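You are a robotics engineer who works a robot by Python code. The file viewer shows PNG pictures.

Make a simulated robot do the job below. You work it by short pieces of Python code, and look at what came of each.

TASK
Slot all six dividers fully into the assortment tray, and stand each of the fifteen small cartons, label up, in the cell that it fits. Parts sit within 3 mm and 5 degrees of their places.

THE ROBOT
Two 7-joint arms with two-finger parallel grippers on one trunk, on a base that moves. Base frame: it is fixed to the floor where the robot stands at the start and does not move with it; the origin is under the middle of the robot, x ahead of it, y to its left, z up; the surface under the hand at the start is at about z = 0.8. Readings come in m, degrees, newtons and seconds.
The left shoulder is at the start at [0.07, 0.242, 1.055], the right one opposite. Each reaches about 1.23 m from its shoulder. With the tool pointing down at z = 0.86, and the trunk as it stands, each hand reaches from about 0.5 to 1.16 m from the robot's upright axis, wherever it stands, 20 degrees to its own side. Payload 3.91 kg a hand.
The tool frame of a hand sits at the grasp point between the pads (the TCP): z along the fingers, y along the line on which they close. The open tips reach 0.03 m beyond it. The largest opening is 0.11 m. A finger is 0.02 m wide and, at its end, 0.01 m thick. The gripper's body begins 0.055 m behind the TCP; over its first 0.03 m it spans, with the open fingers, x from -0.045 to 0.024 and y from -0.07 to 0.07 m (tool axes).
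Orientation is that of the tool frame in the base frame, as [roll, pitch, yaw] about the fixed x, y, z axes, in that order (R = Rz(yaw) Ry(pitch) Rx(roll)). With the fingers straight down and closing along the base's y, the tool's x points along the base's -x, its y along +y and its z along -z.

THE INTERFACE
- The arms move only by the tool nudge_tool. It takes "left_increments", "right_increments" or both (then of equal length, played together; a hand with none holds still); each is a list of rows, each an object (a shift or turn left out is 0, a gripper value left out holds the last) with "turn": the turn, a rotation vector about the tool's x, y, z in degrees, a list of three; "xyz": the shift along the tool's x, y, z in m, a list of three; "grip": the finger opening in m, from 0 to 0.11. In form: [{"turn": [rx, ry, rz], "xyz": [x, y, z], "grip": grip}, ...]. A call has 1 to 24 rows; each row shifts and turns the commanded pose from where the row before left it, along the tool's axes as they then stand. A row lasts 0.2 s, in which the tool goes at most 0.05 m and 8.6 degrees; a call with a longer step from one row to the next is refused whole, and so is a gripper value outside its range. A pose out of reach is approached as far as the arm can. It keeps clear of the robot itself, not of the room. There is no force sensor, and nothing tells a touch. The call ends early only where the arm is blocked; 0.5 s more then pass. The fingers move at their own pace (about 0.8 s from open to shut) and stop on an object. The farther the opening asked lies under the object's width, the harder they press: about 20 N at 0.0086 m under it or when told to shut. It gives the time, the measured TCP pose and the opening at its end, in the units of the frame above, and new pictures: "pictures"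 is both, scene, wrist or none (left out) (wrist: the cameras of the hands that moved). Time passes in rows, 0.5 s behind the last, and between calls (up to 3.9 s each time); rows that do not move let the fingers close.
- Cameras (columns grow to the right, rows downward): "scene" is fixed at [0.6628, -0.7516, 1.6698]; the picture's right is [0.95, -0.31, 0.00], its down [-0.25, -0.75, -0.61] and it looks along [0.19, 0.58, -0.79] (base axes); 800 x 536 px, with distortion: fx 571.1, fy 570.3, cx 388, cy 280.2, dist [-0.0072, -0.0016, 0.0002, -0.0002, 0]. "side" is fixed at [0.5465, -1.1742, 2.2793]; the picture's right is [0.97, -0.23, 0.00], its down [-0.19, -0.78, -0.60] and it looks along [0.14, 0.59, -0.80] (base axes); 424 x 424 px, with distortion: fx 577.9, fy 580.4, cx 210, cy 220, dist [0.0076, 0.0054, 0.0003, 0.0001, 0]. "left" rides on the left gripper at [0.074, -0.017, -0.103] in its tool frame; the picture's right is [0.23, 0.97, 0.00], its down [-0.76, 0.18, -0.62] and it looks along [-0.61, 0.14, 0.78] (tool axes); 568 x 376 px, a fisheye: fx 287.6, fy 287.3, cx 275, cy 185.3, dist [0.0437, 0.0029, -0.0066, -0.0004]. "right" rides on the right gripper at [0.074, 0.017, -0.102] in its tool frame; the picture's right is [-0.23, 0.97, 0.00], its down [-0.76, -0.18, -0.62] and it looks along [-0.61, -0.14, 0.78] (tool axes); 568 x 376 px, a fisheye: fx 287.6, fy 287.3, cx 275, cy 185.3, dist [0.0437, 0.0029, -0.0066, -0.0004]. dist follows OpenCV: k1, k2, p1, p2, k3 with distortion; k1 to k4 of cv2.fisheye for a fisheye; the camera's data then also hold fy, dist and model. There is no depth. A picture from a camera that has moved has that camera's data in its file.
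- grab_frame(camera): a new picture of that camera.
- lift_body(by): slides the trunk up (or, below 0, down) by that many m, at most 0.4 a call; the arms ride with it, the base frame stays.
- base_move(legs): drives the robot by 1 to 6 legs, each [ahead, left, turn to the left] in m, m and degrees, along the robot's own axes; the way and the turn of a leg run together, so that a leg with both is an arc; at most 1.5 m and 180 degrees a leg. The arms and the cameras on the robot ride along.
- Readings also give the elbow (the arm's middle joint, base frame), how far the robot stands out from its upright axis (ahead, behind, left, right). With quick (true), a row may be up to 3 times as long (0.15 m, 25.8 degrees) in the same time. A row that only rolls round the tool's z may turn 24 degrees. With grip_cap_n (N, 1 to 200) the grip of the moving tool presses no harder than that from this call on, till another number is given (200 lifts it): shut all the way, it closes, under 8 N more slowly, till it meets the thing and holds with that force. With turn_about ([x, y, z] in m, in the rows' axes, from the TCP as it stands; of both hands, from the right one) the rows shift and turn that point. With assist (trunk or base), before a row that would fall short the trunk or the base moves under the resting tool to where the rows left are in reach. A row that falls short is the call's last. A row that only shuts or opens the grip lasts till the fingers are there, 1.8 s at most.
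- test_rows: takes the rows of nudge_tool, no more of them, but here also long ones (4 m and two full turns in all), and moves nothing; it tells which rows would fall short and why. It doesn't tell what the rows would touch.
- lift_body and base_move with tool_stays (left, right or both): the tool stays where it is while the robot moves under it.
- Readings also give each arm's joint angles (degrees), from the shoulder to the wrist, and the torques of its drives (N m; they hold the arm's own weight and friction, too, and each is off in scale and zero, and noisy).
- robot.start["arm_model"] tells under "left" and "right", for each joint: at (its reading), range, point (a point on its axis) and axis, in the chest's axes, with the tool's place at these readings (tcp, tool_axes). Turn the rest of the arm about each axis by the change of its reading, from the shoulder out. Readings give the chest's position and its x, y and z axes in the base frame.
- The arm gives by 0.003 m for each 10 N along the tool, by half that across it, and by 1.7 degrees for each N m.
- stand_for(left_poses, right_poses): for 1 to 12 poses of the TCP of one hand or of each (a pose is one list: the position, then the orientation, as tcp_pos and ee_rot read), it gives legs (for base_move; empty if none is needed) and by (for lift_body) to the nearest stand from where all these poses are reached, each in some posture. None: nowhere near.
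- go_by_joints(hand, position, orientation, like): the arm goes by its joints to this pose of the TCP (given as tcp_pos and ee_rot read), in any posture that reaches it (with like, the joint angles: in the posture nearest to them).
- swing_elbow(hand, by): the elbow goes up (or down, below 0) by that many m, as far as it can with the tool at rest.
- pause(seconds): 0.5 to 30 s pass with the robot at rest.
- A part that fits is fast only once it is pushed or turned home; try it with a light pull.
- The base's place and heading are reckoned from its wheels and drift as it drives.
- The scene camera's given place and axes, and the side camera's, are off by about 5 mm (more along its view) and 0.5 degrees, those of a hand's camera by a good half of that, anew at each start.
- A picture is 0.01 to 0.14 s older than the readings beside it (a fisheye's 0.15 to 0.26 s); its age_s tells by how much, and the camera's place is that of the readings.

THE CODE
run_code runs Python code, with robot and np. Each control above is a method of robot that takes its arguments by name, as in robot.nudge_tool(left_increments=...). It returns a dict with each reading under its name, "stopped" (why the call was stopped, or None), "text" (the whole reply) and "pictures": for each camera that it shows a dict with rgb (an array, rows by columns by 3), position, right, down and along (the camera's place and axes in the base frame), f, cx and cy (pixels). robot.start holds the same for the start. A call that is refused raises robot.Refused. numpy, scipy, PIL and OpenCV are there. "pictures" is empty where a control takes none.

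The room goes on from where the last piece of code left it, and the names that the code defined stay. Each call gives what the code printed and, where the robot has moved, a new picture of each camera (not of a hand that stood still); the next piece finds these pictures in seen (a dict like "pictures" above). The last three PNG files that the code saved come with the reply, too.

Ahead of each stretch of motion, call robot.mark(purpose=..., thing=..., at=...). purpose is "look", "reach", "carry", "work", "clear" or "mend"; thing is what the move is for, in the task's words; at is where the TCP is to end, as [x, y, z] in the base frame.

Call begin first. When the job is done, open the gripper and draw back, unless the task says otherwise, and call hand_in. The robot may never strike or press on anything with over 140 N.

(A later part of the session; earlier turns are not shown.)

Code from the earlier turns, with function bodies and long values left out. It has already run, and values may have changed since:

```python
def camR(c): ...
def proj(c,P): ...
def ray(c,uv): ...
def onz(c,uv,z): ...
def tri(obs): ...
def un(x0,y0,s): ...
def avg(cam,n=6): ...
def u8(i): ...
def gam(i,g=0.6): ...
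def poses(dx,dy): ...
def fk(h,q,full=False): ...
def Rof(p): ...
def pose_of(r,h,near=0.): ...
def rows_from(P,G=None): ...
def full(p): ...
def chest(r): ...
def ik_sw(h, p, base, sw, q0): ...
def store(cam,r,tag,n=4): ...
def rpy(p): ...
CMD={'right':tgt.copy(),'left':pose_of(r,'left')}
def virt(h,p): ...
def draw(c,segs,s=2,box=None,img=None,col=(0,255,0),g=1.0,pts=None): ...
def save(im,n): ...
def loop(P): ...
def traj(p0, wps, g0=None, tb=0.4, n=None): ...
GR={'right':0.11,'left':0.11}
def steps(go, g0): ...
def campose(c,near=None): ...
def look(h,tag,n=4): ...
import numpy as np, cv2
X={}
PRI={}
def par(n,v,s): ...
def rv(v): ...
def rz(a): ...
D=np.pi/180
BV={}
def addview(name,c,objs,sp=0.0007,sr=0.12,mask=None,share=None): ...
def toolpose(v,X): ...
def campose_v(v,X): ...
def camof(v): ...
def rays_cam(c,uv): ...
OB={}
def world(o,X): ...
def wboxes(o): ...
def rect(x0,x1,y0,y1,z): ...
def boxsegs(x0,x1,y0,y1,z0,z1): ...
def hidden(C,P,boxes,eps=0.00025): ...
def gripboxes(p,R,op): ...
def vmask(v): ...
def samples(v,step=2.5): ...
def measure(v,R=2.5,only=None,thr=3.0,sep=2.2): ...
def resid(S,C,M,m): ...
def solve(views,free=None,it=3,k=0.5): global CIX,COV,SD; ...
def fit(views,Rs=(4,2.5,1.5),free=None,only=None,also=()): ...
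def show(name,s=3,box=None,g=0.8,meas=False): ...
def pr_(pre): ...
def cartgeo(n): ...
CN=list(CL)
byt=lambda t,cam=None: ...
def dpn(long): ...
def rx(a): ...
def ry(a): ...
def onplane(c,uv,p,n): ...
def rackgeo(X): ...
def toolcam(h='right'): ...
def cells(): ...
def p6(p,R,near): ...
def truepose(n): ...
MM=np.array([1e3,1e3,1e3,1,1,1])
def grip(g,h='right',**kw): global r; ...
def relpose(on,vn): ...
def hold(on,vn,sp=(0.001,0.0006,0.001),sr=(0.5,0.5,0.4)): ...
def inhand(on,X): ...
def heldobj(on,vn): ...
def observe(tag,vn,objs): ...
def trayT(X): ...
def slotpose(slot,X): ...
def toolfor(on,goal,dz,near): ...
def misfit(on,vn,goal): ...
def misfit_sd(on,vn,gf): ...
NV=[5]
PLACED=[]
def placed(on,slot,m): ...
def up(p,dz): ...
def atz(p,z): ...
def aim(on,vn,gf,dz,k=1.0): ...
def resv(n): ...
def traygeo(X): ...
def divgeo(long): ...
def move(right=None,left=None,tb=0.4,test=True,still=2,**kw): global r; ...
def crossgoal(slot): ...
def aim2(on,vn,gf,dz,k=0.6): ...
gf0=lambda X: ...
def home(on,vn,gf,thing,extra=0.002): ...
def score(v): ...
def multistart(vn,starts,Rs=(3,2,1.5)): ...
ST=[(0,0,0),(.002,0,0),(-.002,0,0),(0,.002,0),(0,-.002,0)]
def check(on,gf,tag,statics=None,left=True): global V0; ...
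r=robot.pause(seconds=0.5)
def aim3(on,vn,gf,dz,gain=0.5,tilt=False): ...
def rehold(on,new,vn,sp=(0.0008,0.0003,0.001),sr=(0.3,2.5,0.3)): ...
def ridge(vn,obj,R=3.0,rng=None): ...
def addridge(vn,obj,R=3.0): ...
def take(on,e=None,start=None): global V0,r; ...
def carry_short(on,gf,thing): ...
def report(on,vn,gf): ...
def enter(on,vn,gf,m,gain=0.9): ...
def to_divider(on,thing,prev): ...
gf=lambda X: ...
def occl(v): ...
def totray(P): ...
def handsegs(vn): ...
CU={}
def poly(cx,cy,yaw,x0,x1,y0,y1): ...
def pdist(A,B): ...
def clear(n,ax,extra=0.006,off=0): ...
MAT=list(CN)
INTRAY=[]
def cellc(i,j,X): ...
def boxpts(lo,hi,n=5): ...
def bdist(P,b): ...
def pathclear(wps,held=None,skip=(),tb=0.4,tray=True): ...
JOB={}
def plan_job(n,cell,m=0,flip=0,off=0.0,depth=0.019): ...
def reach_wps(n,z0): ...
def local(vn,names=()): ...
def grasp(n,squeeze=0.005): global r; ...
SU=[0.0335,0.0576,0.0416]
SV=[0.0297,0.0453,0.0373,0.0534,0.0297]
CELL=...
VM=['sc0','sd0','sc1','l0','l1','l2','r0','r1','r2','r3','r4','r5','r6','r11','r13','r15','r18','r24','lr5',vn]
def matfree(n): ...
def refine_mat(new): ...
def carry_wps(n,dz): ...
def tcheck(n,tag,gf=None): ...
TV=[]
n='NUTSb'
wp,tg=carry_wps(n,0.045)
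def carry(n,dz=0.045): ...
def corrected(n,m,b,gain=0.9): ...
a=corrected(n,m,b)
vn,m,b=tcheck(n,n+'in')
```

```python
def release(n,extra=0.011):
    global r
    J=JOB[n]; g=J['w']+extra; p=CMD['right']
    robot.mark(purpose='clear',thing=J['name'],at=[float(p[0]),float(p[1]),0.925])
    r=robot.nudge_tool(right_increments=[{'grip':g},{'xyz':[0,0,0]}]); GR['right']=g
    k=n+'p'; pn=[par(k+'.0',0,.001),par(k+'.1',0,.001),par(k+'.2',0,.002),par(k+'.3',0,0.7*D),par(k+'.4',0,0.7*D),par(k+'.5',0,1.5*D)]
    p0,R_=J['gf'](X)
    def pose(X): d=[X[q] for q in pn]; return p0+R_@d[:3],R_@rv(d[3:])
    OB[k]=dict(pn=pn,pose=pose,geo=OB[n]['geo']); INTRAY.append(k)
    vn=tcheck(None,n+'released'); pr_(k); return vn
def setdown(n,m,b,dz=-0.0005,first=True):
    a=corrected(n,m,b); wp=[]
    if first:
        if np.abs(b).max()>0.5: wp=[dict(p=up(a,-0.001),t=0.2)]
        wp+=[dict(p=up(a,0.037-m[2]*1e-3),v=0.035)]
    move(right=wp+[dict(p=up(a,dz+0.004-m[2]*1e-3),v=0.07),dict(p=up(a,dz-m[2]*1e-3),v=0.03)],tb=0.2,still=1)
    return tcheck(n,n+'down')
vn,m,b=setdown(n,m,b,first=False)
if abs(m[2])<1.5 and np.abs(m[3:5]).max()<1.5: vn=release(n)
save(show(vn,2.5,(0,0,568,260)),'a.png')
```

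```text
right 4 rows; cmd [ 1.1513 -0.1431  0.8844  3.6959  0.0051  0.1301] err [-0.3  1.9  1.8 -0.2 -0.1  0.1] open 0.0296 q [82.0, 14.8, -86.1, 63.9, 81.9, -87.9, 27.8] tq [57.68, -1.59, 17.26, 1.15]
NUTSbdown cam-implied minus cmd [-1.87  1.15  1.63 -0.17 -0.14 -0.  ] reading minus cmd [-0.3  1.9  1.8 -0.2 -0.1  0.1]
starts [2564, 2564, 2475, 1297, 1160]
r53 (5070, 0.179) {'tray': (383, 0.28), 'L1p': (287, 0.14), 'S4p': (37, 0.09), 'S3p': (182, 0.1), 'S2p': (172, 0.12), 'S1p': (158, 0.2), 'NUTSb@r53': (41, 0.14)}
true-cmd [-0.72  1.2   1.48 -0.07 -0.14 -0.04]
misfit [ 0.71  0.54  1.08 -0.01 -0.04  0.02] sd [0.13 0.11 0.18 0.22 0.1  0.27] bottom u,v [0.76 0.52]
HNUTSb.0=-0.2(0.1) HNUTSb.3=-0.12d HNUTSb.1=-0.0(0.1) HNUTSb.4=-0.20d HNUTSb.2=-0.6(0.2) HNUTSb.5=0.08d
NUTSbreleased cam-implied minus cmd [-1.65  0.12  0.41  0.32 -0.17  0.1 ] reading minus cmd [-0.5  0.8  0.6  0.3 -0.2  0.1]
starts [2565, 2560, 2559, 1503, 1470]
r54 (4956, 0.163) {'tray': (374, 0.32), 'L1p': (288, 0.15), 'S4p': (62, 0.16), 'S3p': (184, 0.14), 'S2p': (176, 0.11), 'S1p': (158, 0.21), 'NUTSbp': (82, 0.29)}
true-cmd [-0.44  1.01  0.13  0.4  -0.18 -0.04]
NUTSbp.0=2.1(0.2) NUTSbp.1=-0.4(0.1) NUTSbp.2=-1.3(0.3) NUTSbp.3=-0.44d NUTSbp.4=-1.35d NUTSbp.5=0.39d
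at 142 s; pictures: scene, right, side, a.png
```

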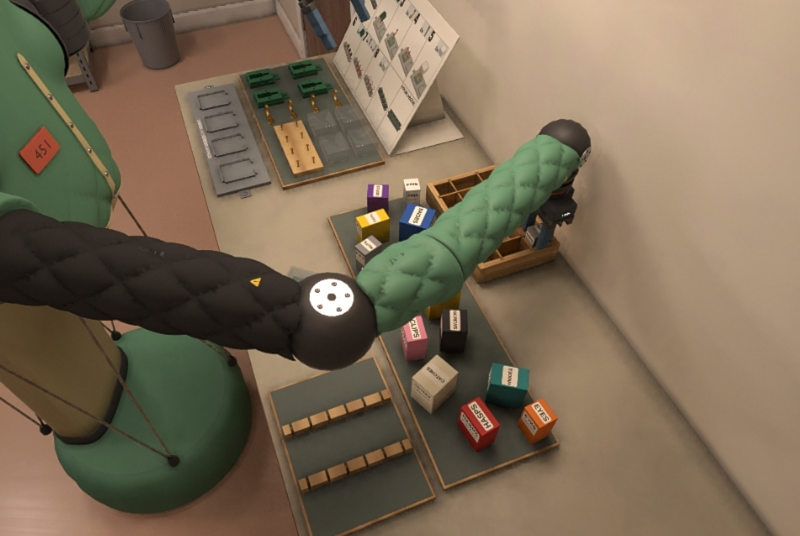

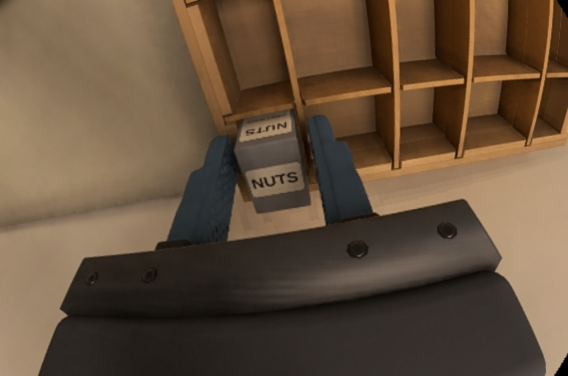

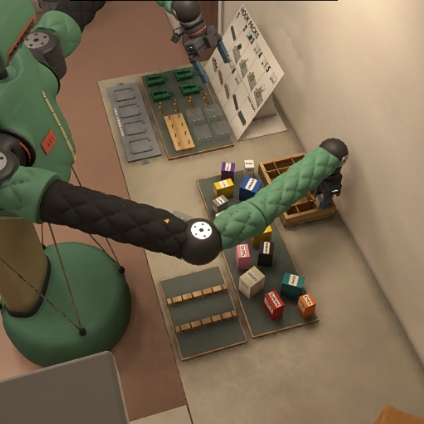

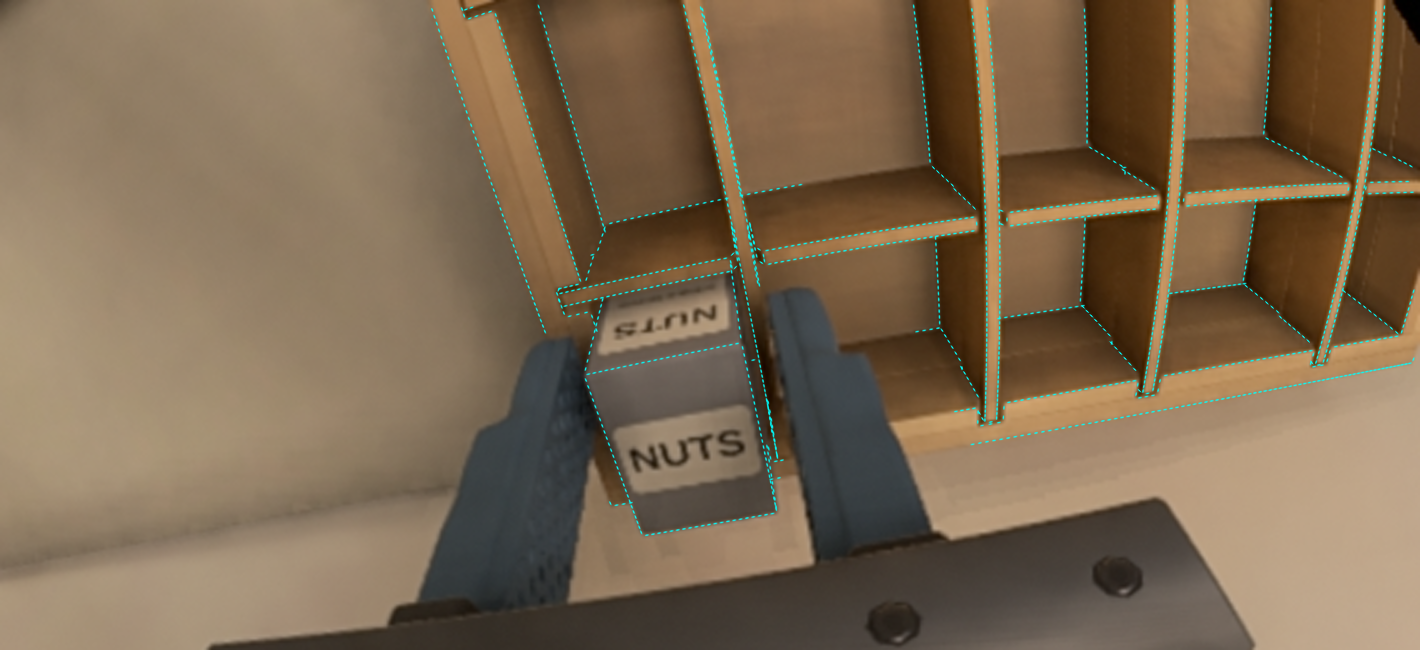

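```python
def flat(k):
    for i,s in((2,0.0005),(3,0.2*D),(4,0.2*D)): par(f'{k}.{i}',0,s)
flat('NUTSbp'); fit(['r54'],(1.5,1.5),free=local('r54',['NUTSbp'])); pr_('NUTSbp'); print(resv('r54')['NUTSbp'])
def release(n,extra=0.011):
    global r
    J=JOB[n]; g=J['w']+extra; p=CMD['right']
    robot.mark(purpose='clear',thing=J['name'],at=[float(p[0]),float(p[1]),0.925])
    r=robot.nudge_tool(right_increments=[{'grip':g},{'xyz':[0,0,0]}]); GR['right']=g
    k=n+'p'; pn=[par(k+'.0',0,.001),par(k+'.1',0,.001),par(k+'.2',0,.0005),par(k+'.3',0,0.2*D),par(k+'.4',0,0.2*D),par(k+'.5',0,1.5*D)]
    p0,R_=J['gf'](X)
    def pose(X): d=[X[q] for q in pn]; return p0+R_@d[:3],R_@rv(d[3:])
    OB[k]=dict(pn=pn,pose=pose,geo=OB[n]['geo']); INTRAY.append(k)
    vn=tcheck(None,n+'released'); pr_(k); return vn
def fetch(n,**kw):
    J=plan_job(n,CELL[n],**kw); wp=reach_wps(n,max(0.921,CMD['right'][2]+0.012)); cl=pathclear(wp); print('clearances',{k:float(v) for k,v in cl.items()})
    last=INTRAY[-1]
    if min([v for k,v in cl.items() if k not in('tray',last)]+[9])<4: raise RuntimeError('path too close')
    robot.mark(purpose='reach',thing=J['name'],at=[float(v) for v in J['pick'][:3]])
    move(right=wp,still=0)
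    vg=grasp(n); VM.append(vg); refine_mat([vg]); print('in hand',inhand(n,X)[0]*1e3)
    save(show(vg,2,(0,0,568,260)),'g.png')
    if abs(r['right_opening']-J['w'])>0.002: raise RuntimeError('unexpected opening')
    return vg
n='STUDS'; vg=fetch(n,off=-0.009)
vn,m,b=carry(n)
save(show(vn,2.5,(0,0,568,260)),'a.png')
```

```text
NUTSbp.0=2.5(0.2) NUTSbp.1=-0.4(0.1) NUTSbp.2=-1.2(0.2) NUTSbp.3=-0.10d NUTSbp.4=0.03d NUTSbp.5=0.32d
(68, 0.22)
clearances {'NUTSbp': 4.5, 'tray': 6.3, 'STUDS': 7.0, 'wall': 14.0}
right 14 rows; cmd [  0.888    0.0546   0.8867 -20.4888   0.       0.    ] err [-0.9 -1.  -0.   0.3 -0.2 -0.2] open 0.0516 q [77.7, 18.8, -87.4, 106.4, 77.9, -91.9, 89.8] tq [48.05, -1.74, 21.0, 2.15]
STUDS width 0.0373 opening 0.0377 None
gripSTUDS cam-implied minus cmd [-0.59 -0.27  0.85  0.28 -0.22 -0.02] reading minus cmd [-0.7  1.5 -0.2  0.3 -0.2  0.1]
in hand [-9.6125 -0.2133 12.2001] [-179.8692   -0.0097 -179.6961]
(575, 0.345) {'TACKSa': (111, 0.39), 'NUTSa': (99, 0.38), 'PINSb': (66, 0.46), 'HOOKS': (49, 0.32), 'CLIPS': (62, 0.35), 'CATCHES': (34, 0.35), 'STUDS@r55': (89, 0.24)}
HSTUDS.0=-1.1(0.3) HSTUDS.3=-0.26d HSTUDS.1=-0.6(0.2) HSTUDS.4=0.56d HSTUDS.2=0.4(0.3) HSTUDS.5=0.50d
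true-cmd [-0.52  0.41  1.22  0.3  -0.13 -0.01]
in hand [-10.6933  -0.6145  12.6374]
clearances {'tray': 5.1, 'PINSa': 15.6}
right 15 rows; cmd [ 1.1429 -0.0508  0.9307  4.0261 -0.2561 -0.5725] err [-1.4  0.1 -1.1 -0.1 -0.1  0.3] open 0.0377 q [84.2, 10.1, -84.7, 66.7, 82.3, -91.2, 34.6] tq [58.46, -1.59, 19.17, -0.55]
STUDShover cam-implied minus cmd [-1.62  2.62 -0.07 -0.04 -0.05  0.3 ] reading minus cmd [-1.4  0.1 -1.1 -0.1 -0.1  0.3]
starts [2373, 2372, 2372, 1609, 1169]
r56 (6806, 0.171) {'tray': (391, 0.17), 'L1p': (242, 0.14), 'L2p': (42, 0.34), 'S4p': (171, 0.14), 'S3p': (117, 0.09), 'S2p': (38, 0.18), 'S1p': (144, 0.15), 'NUTSbp': (64, 0.69), 'STUDS@r56': (80, 0.16)}
true-cmd [-1.03  2.34 -0.85  0.08 -0.09  0.26]
misfit [-1.44  1.99 44.17 -0.07  0.03  0.24] sd [0.28 0.17 0.27 0.26 0.2  0.28] bottom u,v [-1.47  1.91]
HSTUDS.0=-0.8(0.3) HSTUDS.3=-0.28d HSTUDS.1=-0.5(0.1) HSTUDS.4=0.34d HSTUDS.2=0.4(0.3) HSTUDS.5=0.34d
at 150 s; pictures: scene, right, side, g.png, a.png
```

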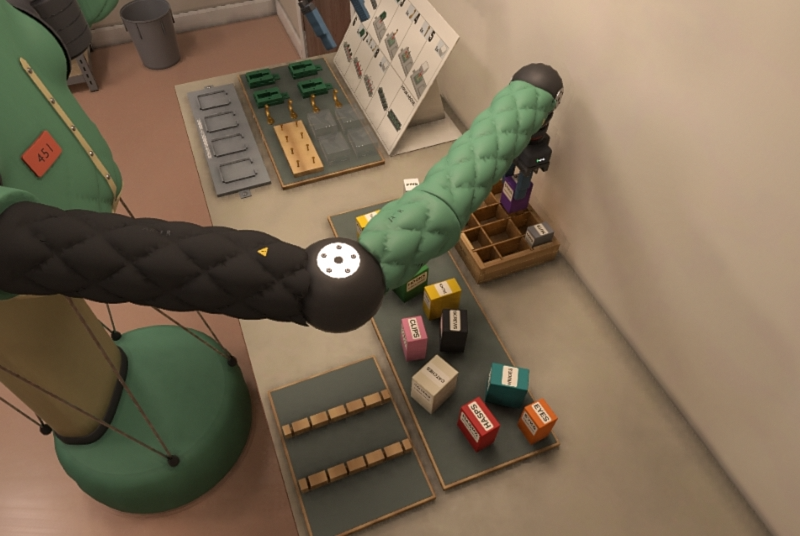

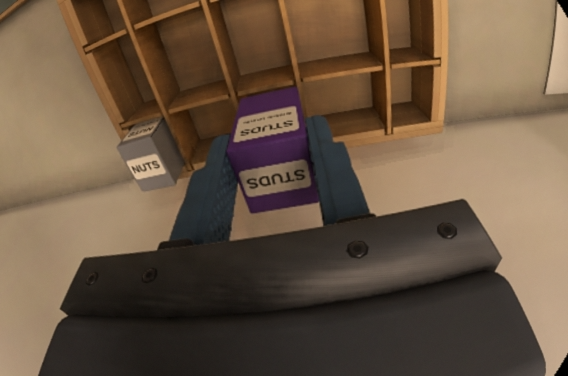

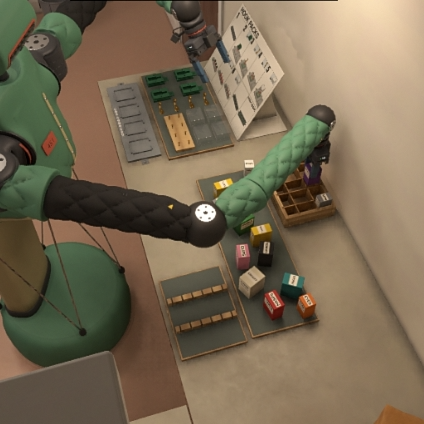

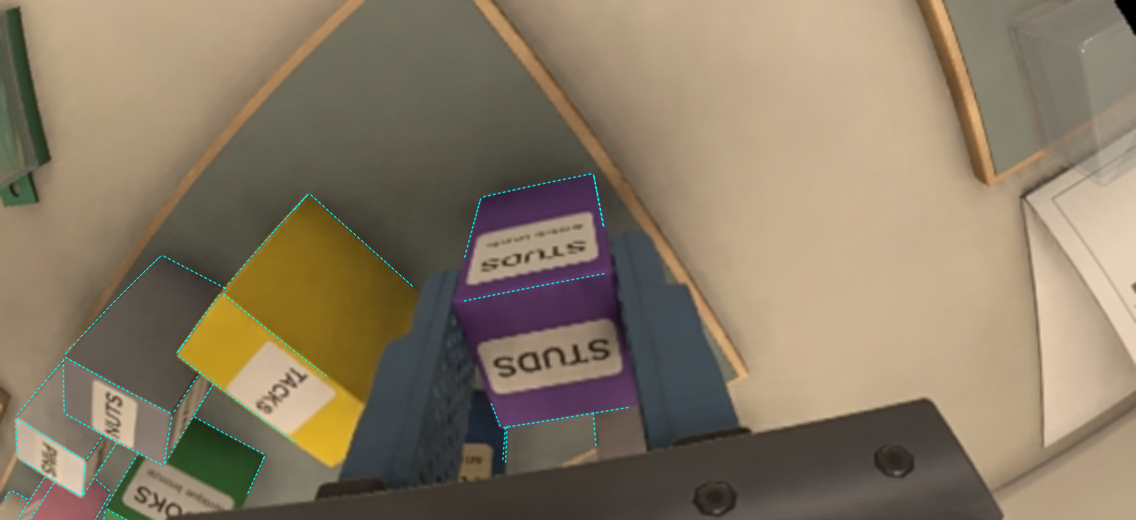

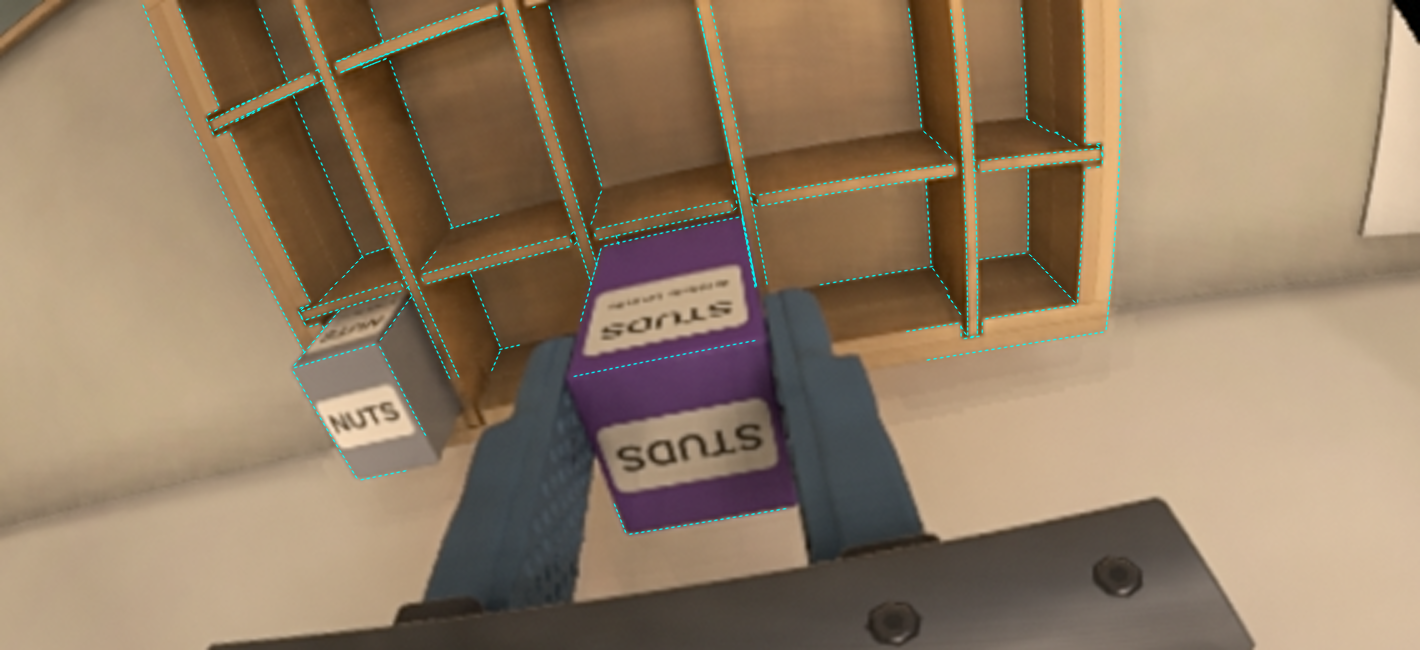

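```python
par('NUTSbp.2',-0.001,0.003)
print(fit(['r54','r56'],(2,1.5,1.5),free=lambda k:k.split('.')[0] in('r54','r56','NUTSbp'))); pr_('NUTSbp'); print(resv('r54')['NUTSbp'],resv('r56')['NUTSbp'])
for k in('NUTSb.w','NUTSb.d'): PRI[k]=(X[k],0.001)
print(fit(['r54','r56'],(1.5,1.5),free=lambda k:k.split('.')[0] in('r54','r56','NUTSbp') or k in('NUTSb.w','NUTSb.d'))); pr_('NUTSbp'); pr_('NUTSb.'); print(resv('r54')['NUTSbp'],resv('r56')['NUTSbp'])
OB['NUTSbp']['pn']=OB['NUTSbp']['pn']+['NUTSb.w','NUTSb.d']
print(fit(['r54','r56'],(1.5,1.5),free=lambda k:k.split('.')[0] in('r54','r56','NUTSbp') or k in('NUTSb.w','NUTSb.d'))); pr_('NUTSbp'); pr_('NUTSb.'); print(resv('r54')['NUTSbp'],resv('r56')['NUTSbp'])
save(np.hstack([show('r54',6,(220,100,330,230),meas=True),show('r56',6,(100,90,210,220),meas=True)]),'a.png')
```

```text
(2589, 0.174)
NUTSbp.0=1.2(0.1) NUTSbp.1=-0.2(0.1) NUTSbp.2=-0.0(0.1) NUTSbp.3=0.10d NUTSbp.4=-0.43d NUTSbp.5=0.89d
(82, 0.46) (63, 0.45)
(2590, 0.174)
NUTSbp.0=1.1(0.1) NUTSbp.1=-0.2(0.1) NUTSbp.2=-0.0(0.2) NUTSbp.3=0.09d NUTSbp.4=-0.42d NUTSbp.5=0.89d
NUTSb.x=964.7 NUTSb.y=-144.6 NUTSb.yaw=-35.09d NUTSb.w=41.6 NUTSb.d=29.7
(83, 0.46) (64, 0.43)
(2592, 0.172)
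NUTSbp.0=1.1(0.1) NUTSbp.1=-0.2(0.1) NUTSbp.2=0.0(0.2) NUTSbp.3=-0.06d NUTSbp.4=-0.17d NUTSbp.5=0.30d
NUTSb.x=964.7 NUTSb.y=-144.6 NUTSb.yaw=-35.09d NUTSb.w=41.9(0.2) NUTSb.d=29.2(0.1)
(82, 0.27) (65, 0.57)
at 150 s; pictures: a.png
```

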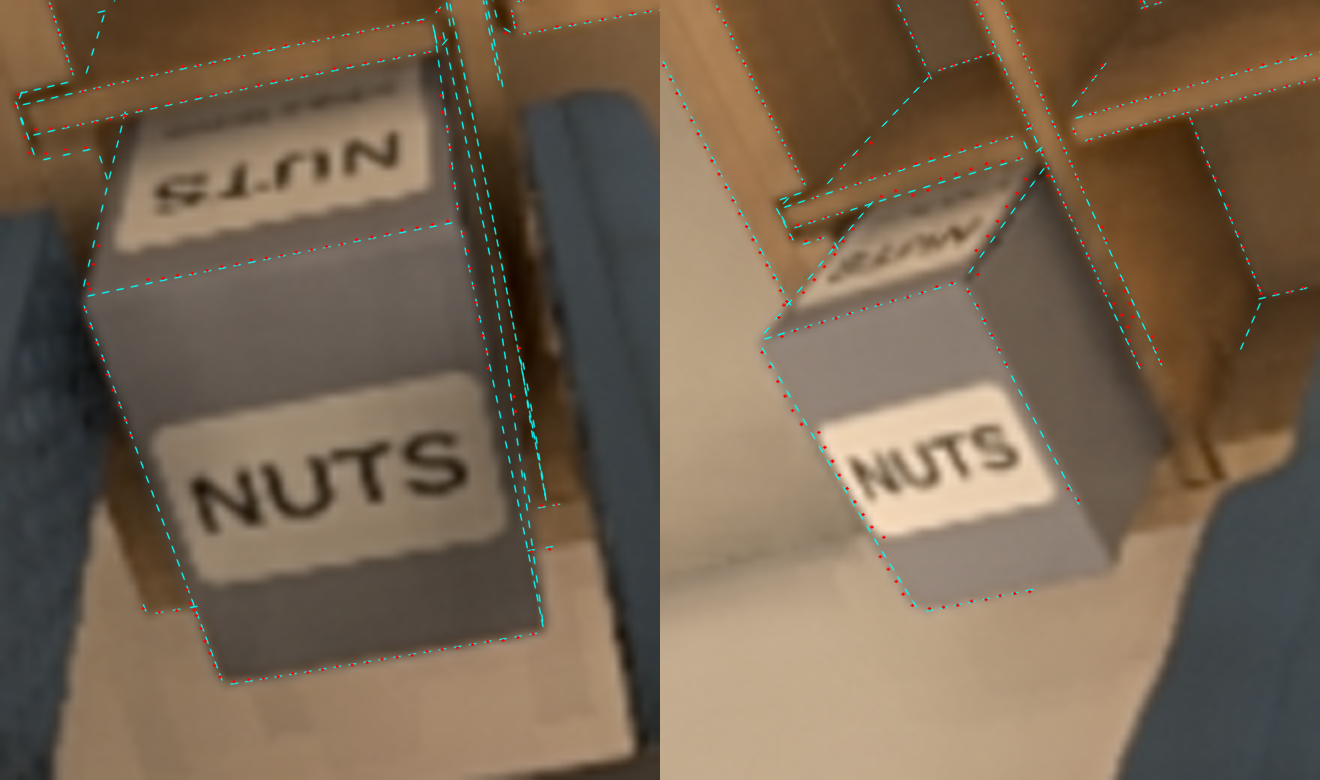

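```python
SU=[0.0334,0.0575,0.0416]; SV=[0.0293,0.0451,0.0371,0.0532,0.0293]
for k,(i,j) in CELL.items():
    a_,b_=(SV[j],SU[i]) if CU[k]['sw'] else (SU[i],SV[j]); par(k+'.w',a_,0.0001); par(k+'.d',b_,0.0001); CU[k]['su']=SU[i]; CU[k]['sv']=SV[j]
par('NUTSbp.2',0,0.0005)
def corrected(n,m,b,gain=1.0):
    vn=JOB[n]['views'][-1]; cur=(truepose(vn)-BV[vn]['c']['cmd'])[:2]; exp=0.55*cur+0.45*np.array([-0.0007,0.0007])
    a=CMD['right'].copy(); a[:3]-=gain*(trayT(X)[1]@(b*1e-3)); a[:2]+=cur-exp; a[3]-=0.8*m[5] if abs(m[5])>0.35 else 0
    return a
def setdown(n,m,b,dz=-0.0012):
    a=corrected(n,m,b); big=np.abs(a-CMD['right'])[:2].max()>0.0005
    wp=([dict(p=up(a,-0.0005),t=0.2)] if big else [])+[dict(p=up(a,0.037-m[2]*1e-3),v=0.03)]
    move(right=wp+[dict(p=up(a,dz+0.004-m[2]*1e-3),v=0.07),dict(p=up(a,dz-m[2]*1e-3),v=0.03)],tb=0.2,still=1)
    return tcheck(n,n+'down')
def seated(n,vn,m,want=0.0):
    d=np.array([X[f'H{n}.{i}'] for i in range(6)]); res=resv(vn).get(n+'@'+vn,(0,9))
    ok=abs(m[2]-want)<2.0 and np.abs(m[3:5]).max()<1.5 and res[0]>25 and res[1]<0.5; print('seated',ok); return ok
vn,m,b=setdown(n,m,b)
if seated(n,vn,m): vn=release(n)
save(show(vn,2.5,(0,0,568,260)),'a.png')
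```

```text
right 7 rows; cmd [ 1.1443 -0.0519  0.8853  4.0261 -0.2561 -0.5725] err [-0.4  1.9 -0.6 -0.1 -0.1  0.3] open 0.0377 q [81.6, 9.7, -85.2, 65.4, 80.3, -89.1, 33.7] tq [55.69, -1.81, 17.65, 1.56]
STUDSdown cam-implied minus cmd [ 0.09  1.08  0.79 -0.01 -0.14  0.41] reading minus cmd [-0.4  1.9 -0.6 -0.1 -0.1  0.3]
starts [2555, 2555, 2544, 1713, 1280]
r57 (8267, 0.168) {'tray': (456, 0.16), 'L1p': (289, 0.21), 'L2p': (52, 0.26), 'S4p': (190, 0.12), 'S3p': (136, 0.08), 'S2p': (36, 0.2), 'S1p': (181, 0.12), 'NUTSbp': (82, 0.44), 'STUDS@r57': (50, 0.1)}
true-cmd [-0.11  1.11  2.07  0.07 -0.1   0.33]
misfit [-0.06 -0.3   2.3  -0.1  -0.5   0.27] sd [0.19 0.13 0.21 0.24 0.14 0.26] bottom u,v [ 0.5  -0.42]
HSTUDS.0=-0.0(0.2) HSTUDS.3=-0.25d HSTUDS.1=-0.4(0.1) HSTUDS.4=-0.26d HSTUDS.2=-0.2(0.2) HSTUDS.5=0.31d
seated False
at 152 s; pictures: scene, right, side, a.png
```

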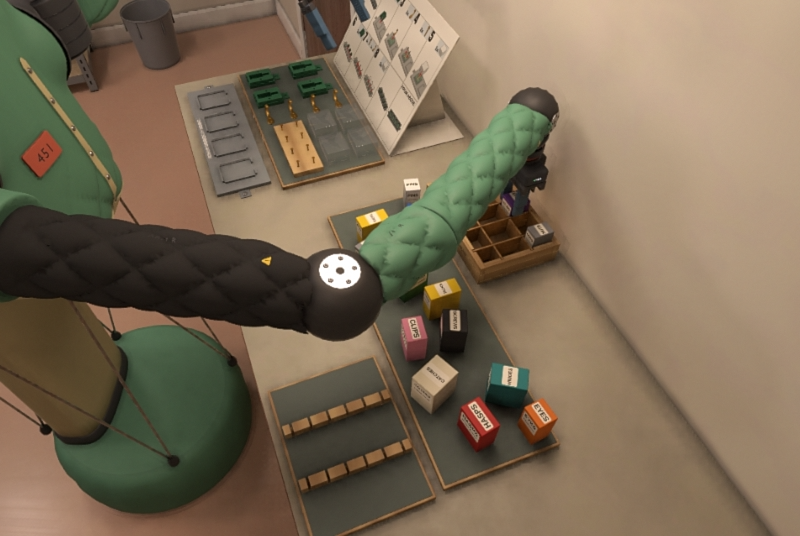

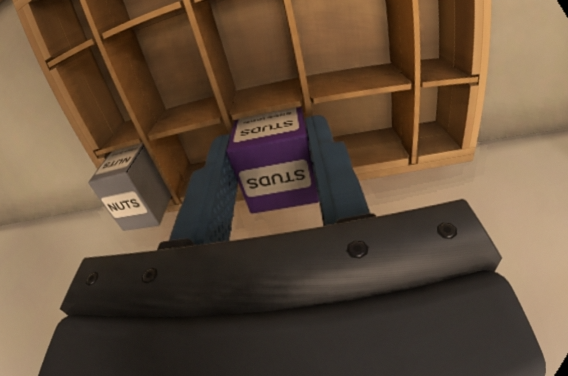

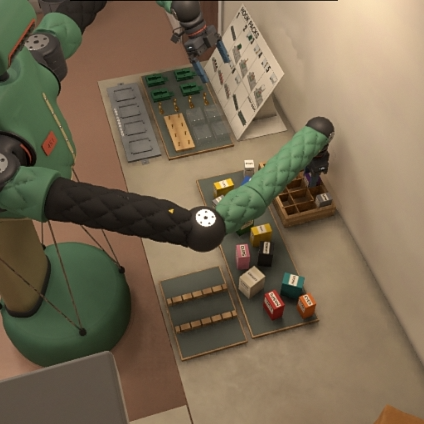

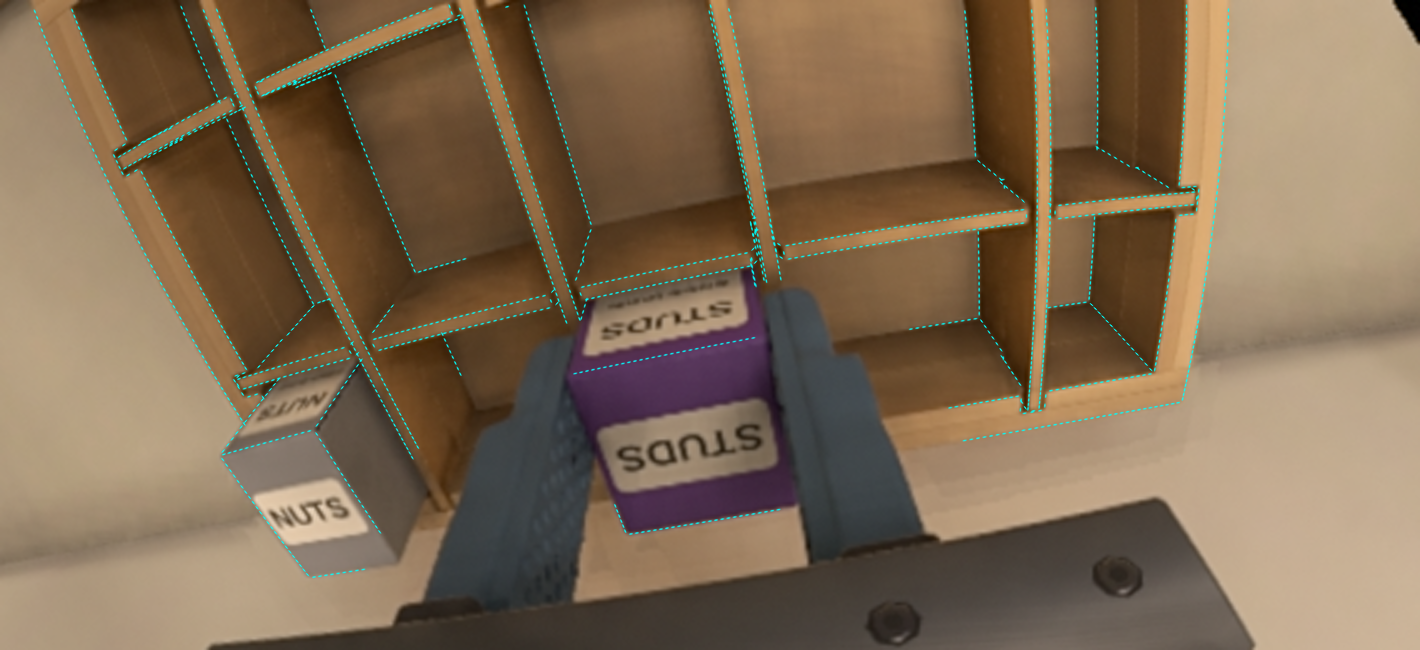

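```python
import inspect
vn,m,b=tcheck(n,n+'down2')
print(seated(n,vn,m))
save(show(vn,2.5,(0,0,568,260)),'a.png')
```

```text
STUDSdown2 cam-implied minus cmd [ 0.09  1.08  0.79 -0.01 -0.14  0.41] reading minus cmd [-0.4  1.9 -0.6 -0.1 -0.1  0.3]
starts [2579, 2576, 2574, 1716, 1318]
r58 (9736, 0.165) {'tray': (457, 0.16), 'L1p': (288, 0.2), 'L2p': (52, 0.26), 'S4p': (189, 0.11), 'S3p': (136, 0.08), 'S2p': (36, 0.18), 'S1p': (181, 0.12), 'NUTSbp': (80, 0.41), 'STUDS@r58': (50, 0.11)}
true-cmd [-0.11  1.11  2.07  0.07 -0.1   0.32]
misfit [-0.06 -0.3   2.3  -0.09 -0.51  0.28] sd [0.17 0.13 0.19 0.24 0.13 0.25] bottom u,v [ 0.52 -0.4 ]
HSTUDS.0=-0.0(0.2) HSTUDS.3=-0.26d HSTUDS.1=-0.3(0.1) HSTUDS.4=-0.27d HSTUDS.2=-0.2(0.2) HSTUDS.5=0.30d
seated False
False
at 152 s; pictures: a.png
```

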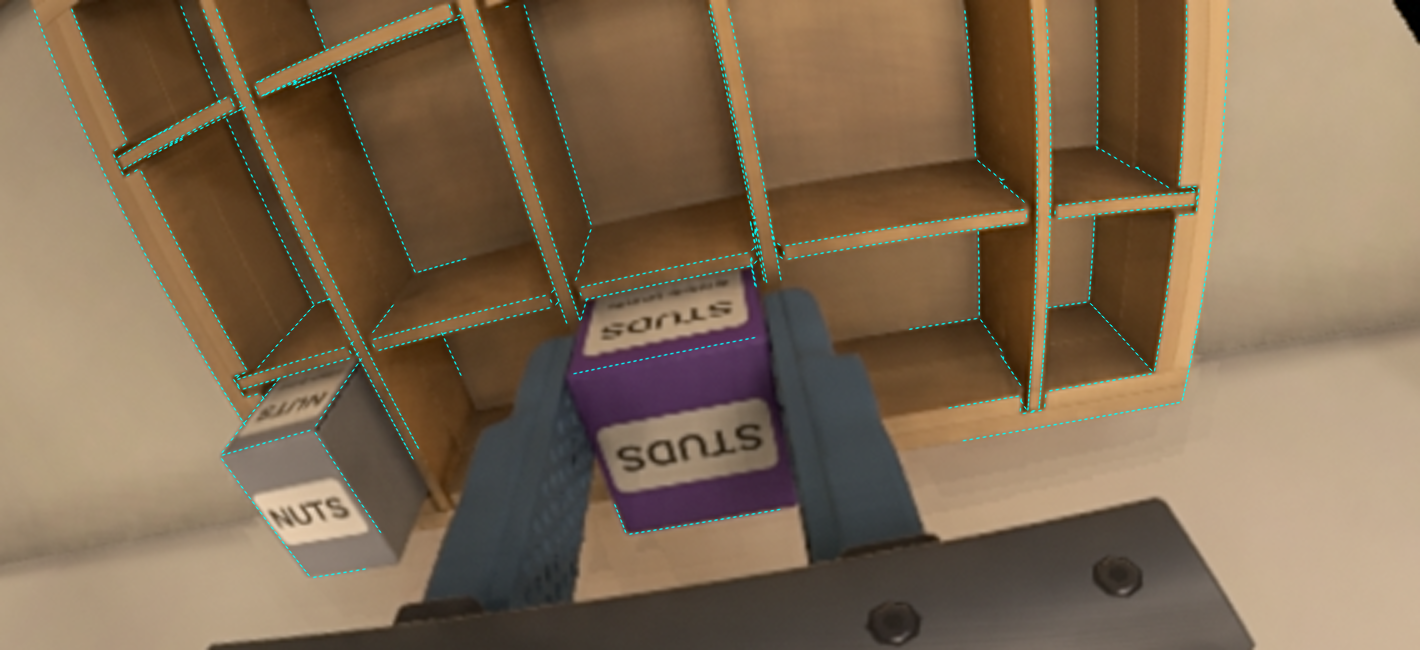

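```python
for q in JOB['STUDS']['views']: print(q,np.round((truepose(q)-BV[q]['c']['cmd'])*MM,2))
vn=release('STUDS')
save(show(vn,2.5,(0,0,568,260)),'a.png')
```

```text
r55 [-0.55  0.38  1.2   0.31 -0.13 -0.02]
r56 [-1.1   2.3  -0.82  0.07 -0.08  0.22]
r57 [-0.11  1.11  2.07  0.07 -0.1   0.33]
r58 [-0.11  1.11  2.07  0.07 -0.1   0.32]
STUDSreleased cam-implied minus cmd [-0.75  0.91  0.36  0.04 -0.06  0.27] reading minus cmd [-0.2  0.7 -0.1 -0.1 -0.1  0.4]
starts [2605, 2601, 2600, 1765, 1758]
r59 (9477, 0.16) {'tray': (459, 0.18), 'L1p': (290, 0.2), 'L2p': (52, 0.27), 'S4p': (189, 0.13), 'S3p': (139, 0.09), 'S2p': (37, 0.17), 'S1p': (186, 0.15), 'NUTSbp': (74, 0.53), 'STUDSp': (76, 0.23)}
true-cmd [ 0.14  1.   -0.64  0.06 -0.07  0.26]
STUDSp.0=0.4(0.3) STUDSp.1=-0.5(0.1) STUDSp.2=0.2(0.3) STUDSp.3=-0.03d STUDSp.4=-0.10d STUDSp.5=0.29d
at 152 s; pictures: scene, right, side, a.png
```

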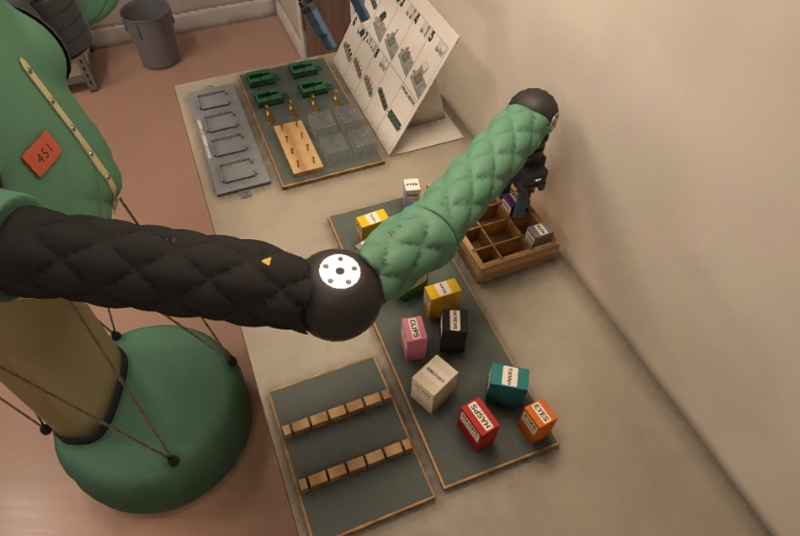

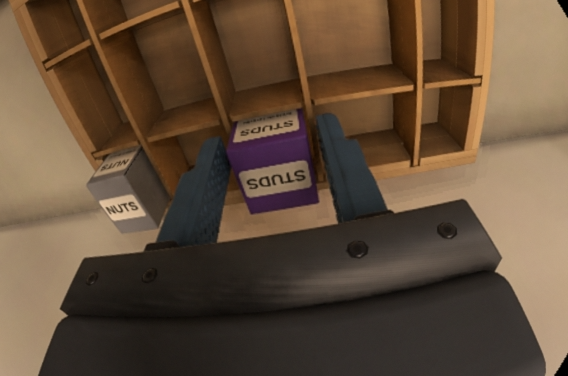

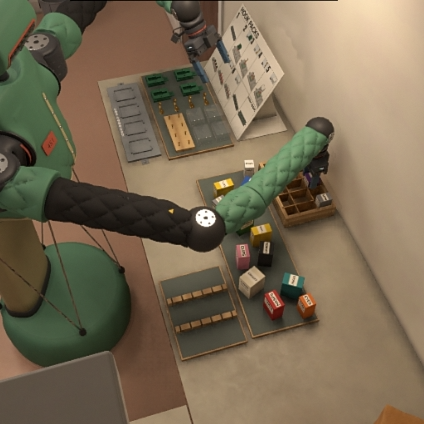

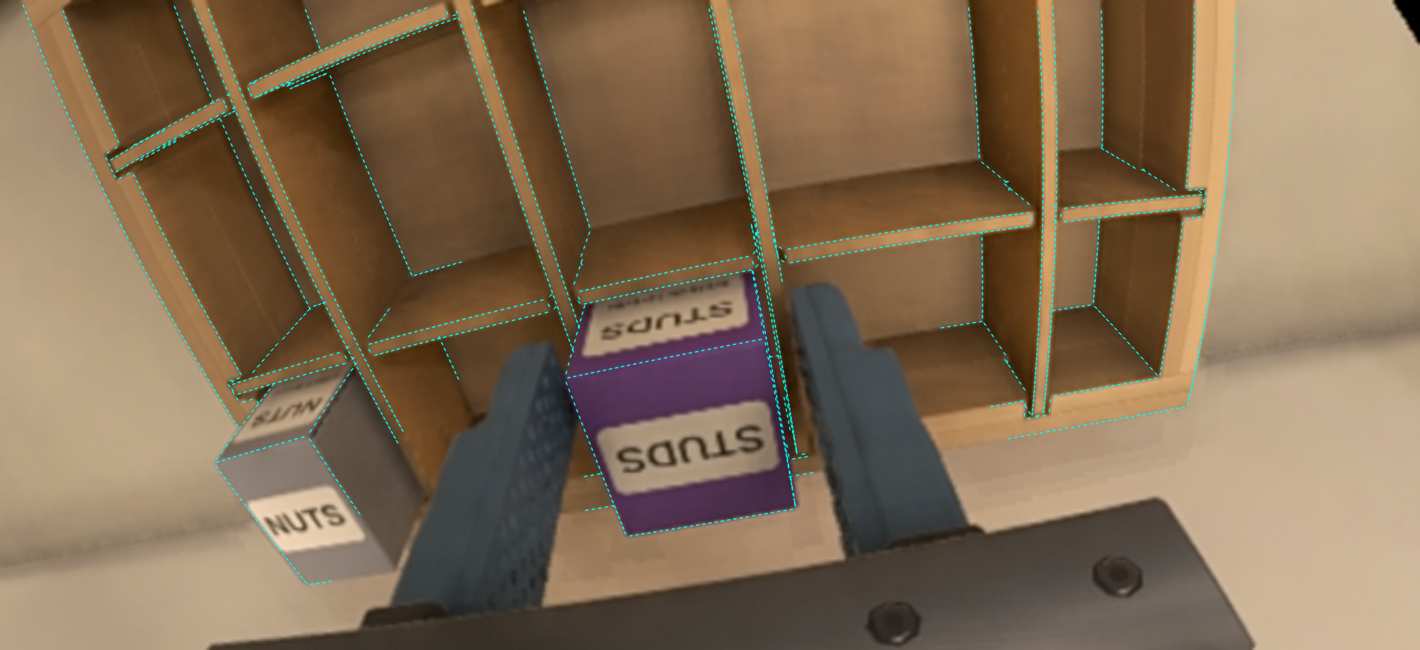

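```python
n='NUTSa'; vg=fetch(n,off=-0.009)
vn,m,b=carry(n)
save(show(vn,2.5,(0,0,568,260)),'a.png')
```

```text
clearances {'STUDSp': 4.8, 'PINSb': 5.8, 'NUTSa': 7.0, 'tray': 7.0, 'wall': 15.9}
right 13 rows; cmd [ 0.8287 -0.0838  0.8867 22.8957  0.      0.    ] err [-0.9  2.   0.8  0.2  0.2  0.1] open 0.0436 q [78.3, 35.0, -86.6, 117.5, 79.7, -91.2, 41.5] tq [43.71, 0.61, 19.07, 1.66]
NUTSa width 0.0293 opening 0.0295 None
gripNUTSa cam-implied minus cmd [-1.81  0.96  1.17  0.1   0.3   0.16] reading minus cmd [-0.9  2.   0.6  0.2  0.2  0.1]
in hand [-9.1097 -1.4943 11.88  ] [ 179.7993    0.1683 -179.8841]
(607, 0.307) {'TACKSa': (51, 0.4), 'PINSb': (165, 0.35), 'HOOKS': (64, 0.25), 'TACKSb': (89, 0.44), 'SCREWS': (77, 0.28), 'CLIPS': (90, 0.33), 'NUTSa@r60': (55, 0.16)}
HNUTSa.0=0.5(0.2) HNUTSa.3=-0.03d HNUTSa.1=-0.4(0.1) HNUTSa.4=-0.65d HNUTSa.2=-0.3(0.3) HNUTSa.5=-0.13d
true-cmd [-0.63  1.28  0.91  0.12  0.21  0.17]
in hand [-8.6682 -0.4273 11.6335]
clearances {'tray': 5.1, 'wall': 11.7, 'PINSb': 15.3}
right 16 rows; cmd [ 1.1391  0.0491  0.9299  3.271  -0.074   0.8386] err [-1.7  0.7 -1.6  0.4 -0.2  0.1] open 0.0295 q [84.3, 2.7, -85.0, 63.9, 82.9, -92.0, 39.6] tq [57.07, -2.94, 17.46, 1.06]
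NUTSahover cam-implied minus cmd [-1.21  0.27 -0.9   0.46 -0.18 -0.02] reading minus cmd [-1.7  0.7 -1.6  0.4 -0.2  0.1]
starts [2685, 2685, 2683, 2458, 1674]
r61 (10249, 0.178) {'tray': (252, 0.19), 'L1p': (189, 0.16), 'L2p': (64, 0.16), 'S4p': (181, 0.18), 'S3p': (153, 0.12), 'S2p': (179, 0.22), 'S1p': (107, 0.31), 'NUTSbp': (66, 0.34), 'STUDSp': (87, 0.27), 'NUTSa@r61': (57, 0.18)}
true-cmd [-1.28  1.   -1.1   0.52  0.03 -0.05]
misfit [-1.46  0.78 43.88  0.03  0.08  0.66] sd [0.19 0.09 0.25 0.17 0.14 0.16] bottom u,v [-1.55  0.82]
HNUTSa.0=0.5(0.2) HNUTSa.3=-0.08d HNUTSa.1=-0.3(0.1) HNUTSa.4=-0.54d HNUTSa.2=-0.2(0.2) HNUTSa.5=-0.40d
at 160 s; pictures: scene, right, side, g.png, a.png
```

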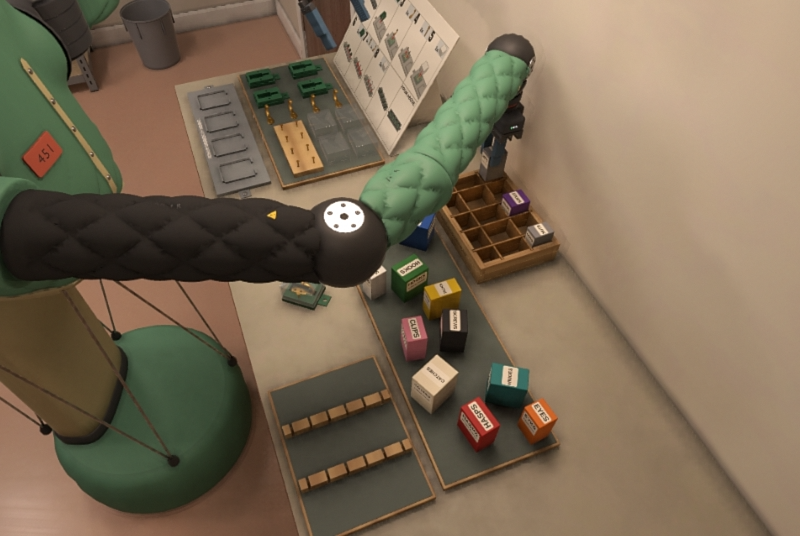

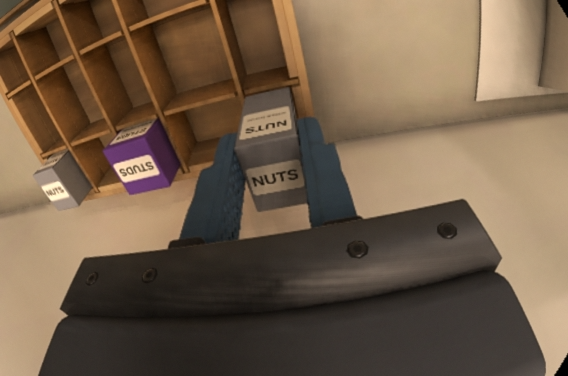

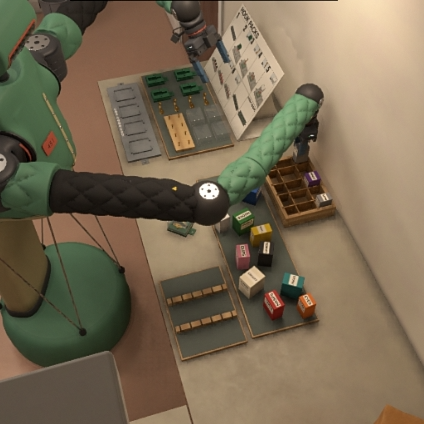

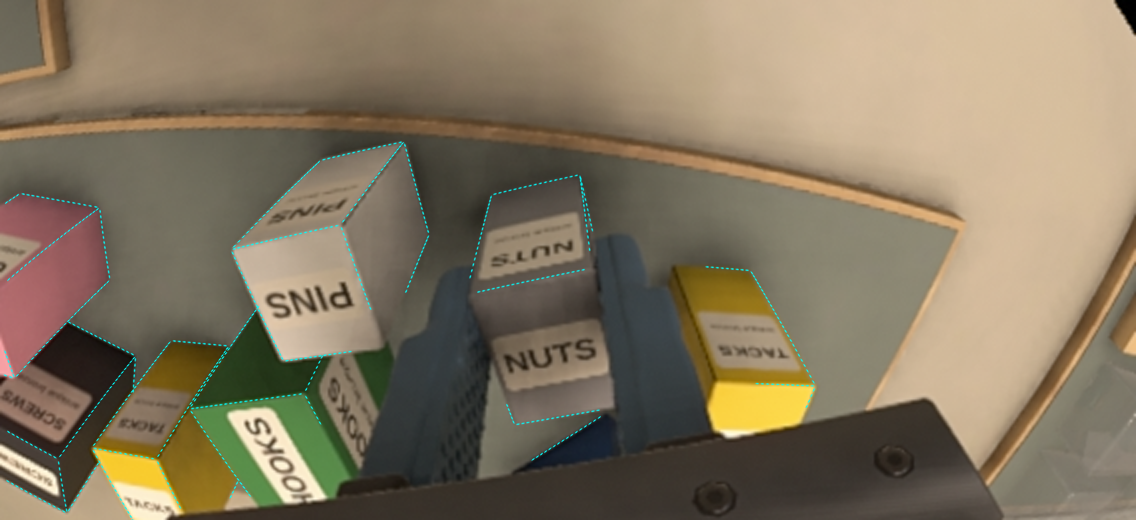

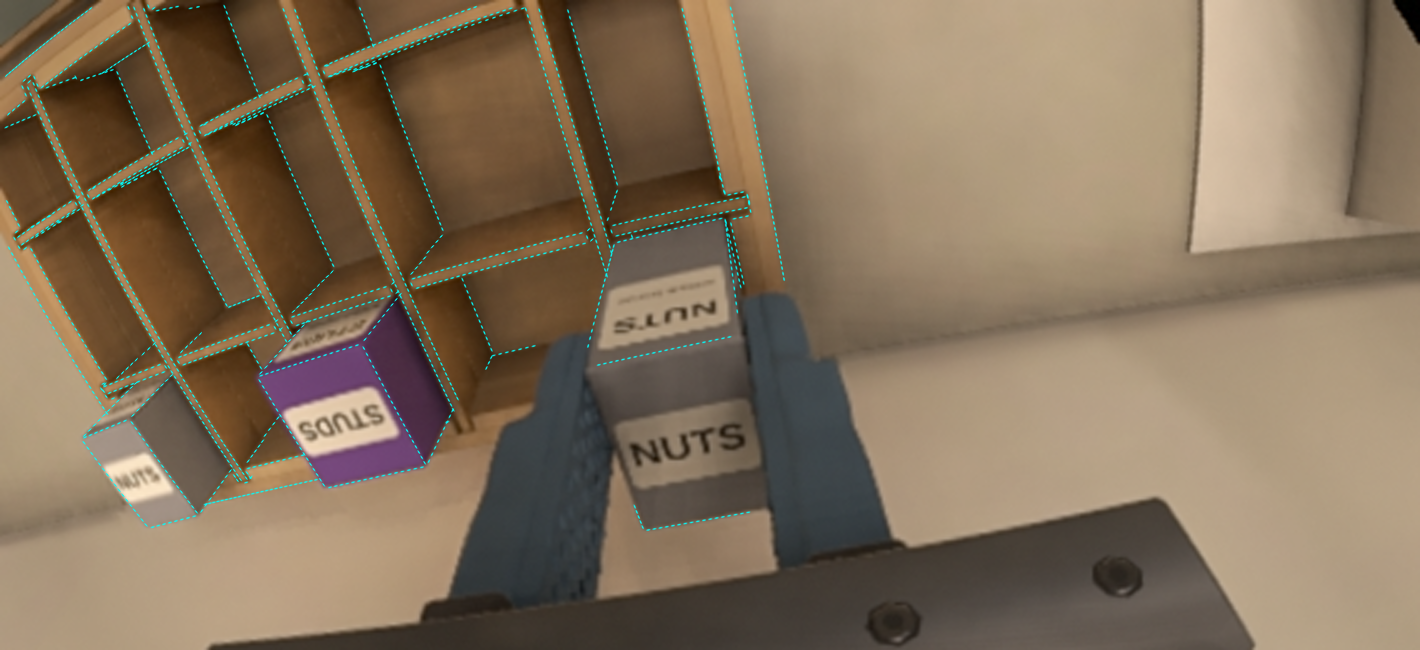

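```python
def seated(n,vn,m,want=0.0):
    res=resv(vn).get(n+'@'+vn,(0,9))
    ok=abs(m[2]-want)<3.0 and np.abs(m[3:5]).max()<1.5 and res[0]>25 and res[1]<0.5 and not r['stopped']; print('seated',ok); return ok
vn,m,b=setdown(n,m,b,dz=-0.0012)
if seated(n,vn,m): vn=release(n)
save(show(vn,2.5,(0,0,568,260)),'a.png')
```

```text
right 7 rows; cmd [ 1.1405  0.0485  0.8849  2.7411 -0.074   0.8386] err [-1.9  1.9  2.1  0.4 -0.  -0.1] open 0.0295 q [82.2, 2.5, -86.8, 62.8, 81.8, -89.1, 39.4] tq [52.76, -2.89, 16.05, 0.34]
NUTSadown cam-implied minus cmd [-2.19  0.42  0.75  0.46 -0.16 -0.01] reading minus cmd [-1.9  1.9  2.1  0.4 -0.  -0.1]
starts [2609, 2609, 2609, 1608, 1569]
r62 (10420, 0.184) {'tray': (184, 0.26), 'L1p': (222, 0.17), 'L2p': (131, 0.25), 'S4p': (134, 0.2), 'S3p': (186, 0.18), 'S2p': (214, 0.14), 'S1p': (133, 0.53), 'NUTSbp': (80, 0.33), 'STUDSp': (102, 0.29), 'NUTSa@r62': (50, 0.14)}
true-cmd [-0.94  0.86  1.79  0.55 -0.02  0.03]
misfit [ 0.16 -0.13  1.66 -0.04  0.16  0.16] sd [0.15 0.06 0.2  0.17 0.12 0.13] bottom u,v [-0.02 -0.18]
HNUTSa.0=0.5(0.1) HNUTSa.3=-0.05d HNUTSa.1=-0.3(0.1) HNUTSa.4=-0.54d HNUTSa.2=-0.2(0.2) HNUTSa.5=-0.40d
seated True
NUTSareleased cam-implied minus cmd [-1.81  0.02 -1.08 -0.05 -0.02 -0.01] reading minus cmd [-1.5  1.1 -1.3 -0.  -0.2 -0.1]
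starts [2561, 2560, 2556, 1712, 1584]
r63 (9956, 0.186) {'tray': (183, 0.28), 'L1p': (214, 0.21), 'L2p': (128, 0.23), 'S4p': (122, 0.19), 'S3p': (190, 0.21), 'S2p': (213, 0.15), 'S1p': (138, 0.55), 'NUTSbp': (81, 0.31), 'STUDSp': (84, 0.23), 'NUTSap': (98, 0.55)}
true-cmd [-0.56  0.84 -1.63  0.05  0.01 -0.02]
NUTSap.0=0.3(0.2) NUTSap.1=-0.6(0.1) NUTSap.2=0.3(0.2) NUTSap.3=0.05d NUTSap.4=-0.13d NUTSap.5=-0.71d
at 163 s; pictures: scene, right, side, a.png
```

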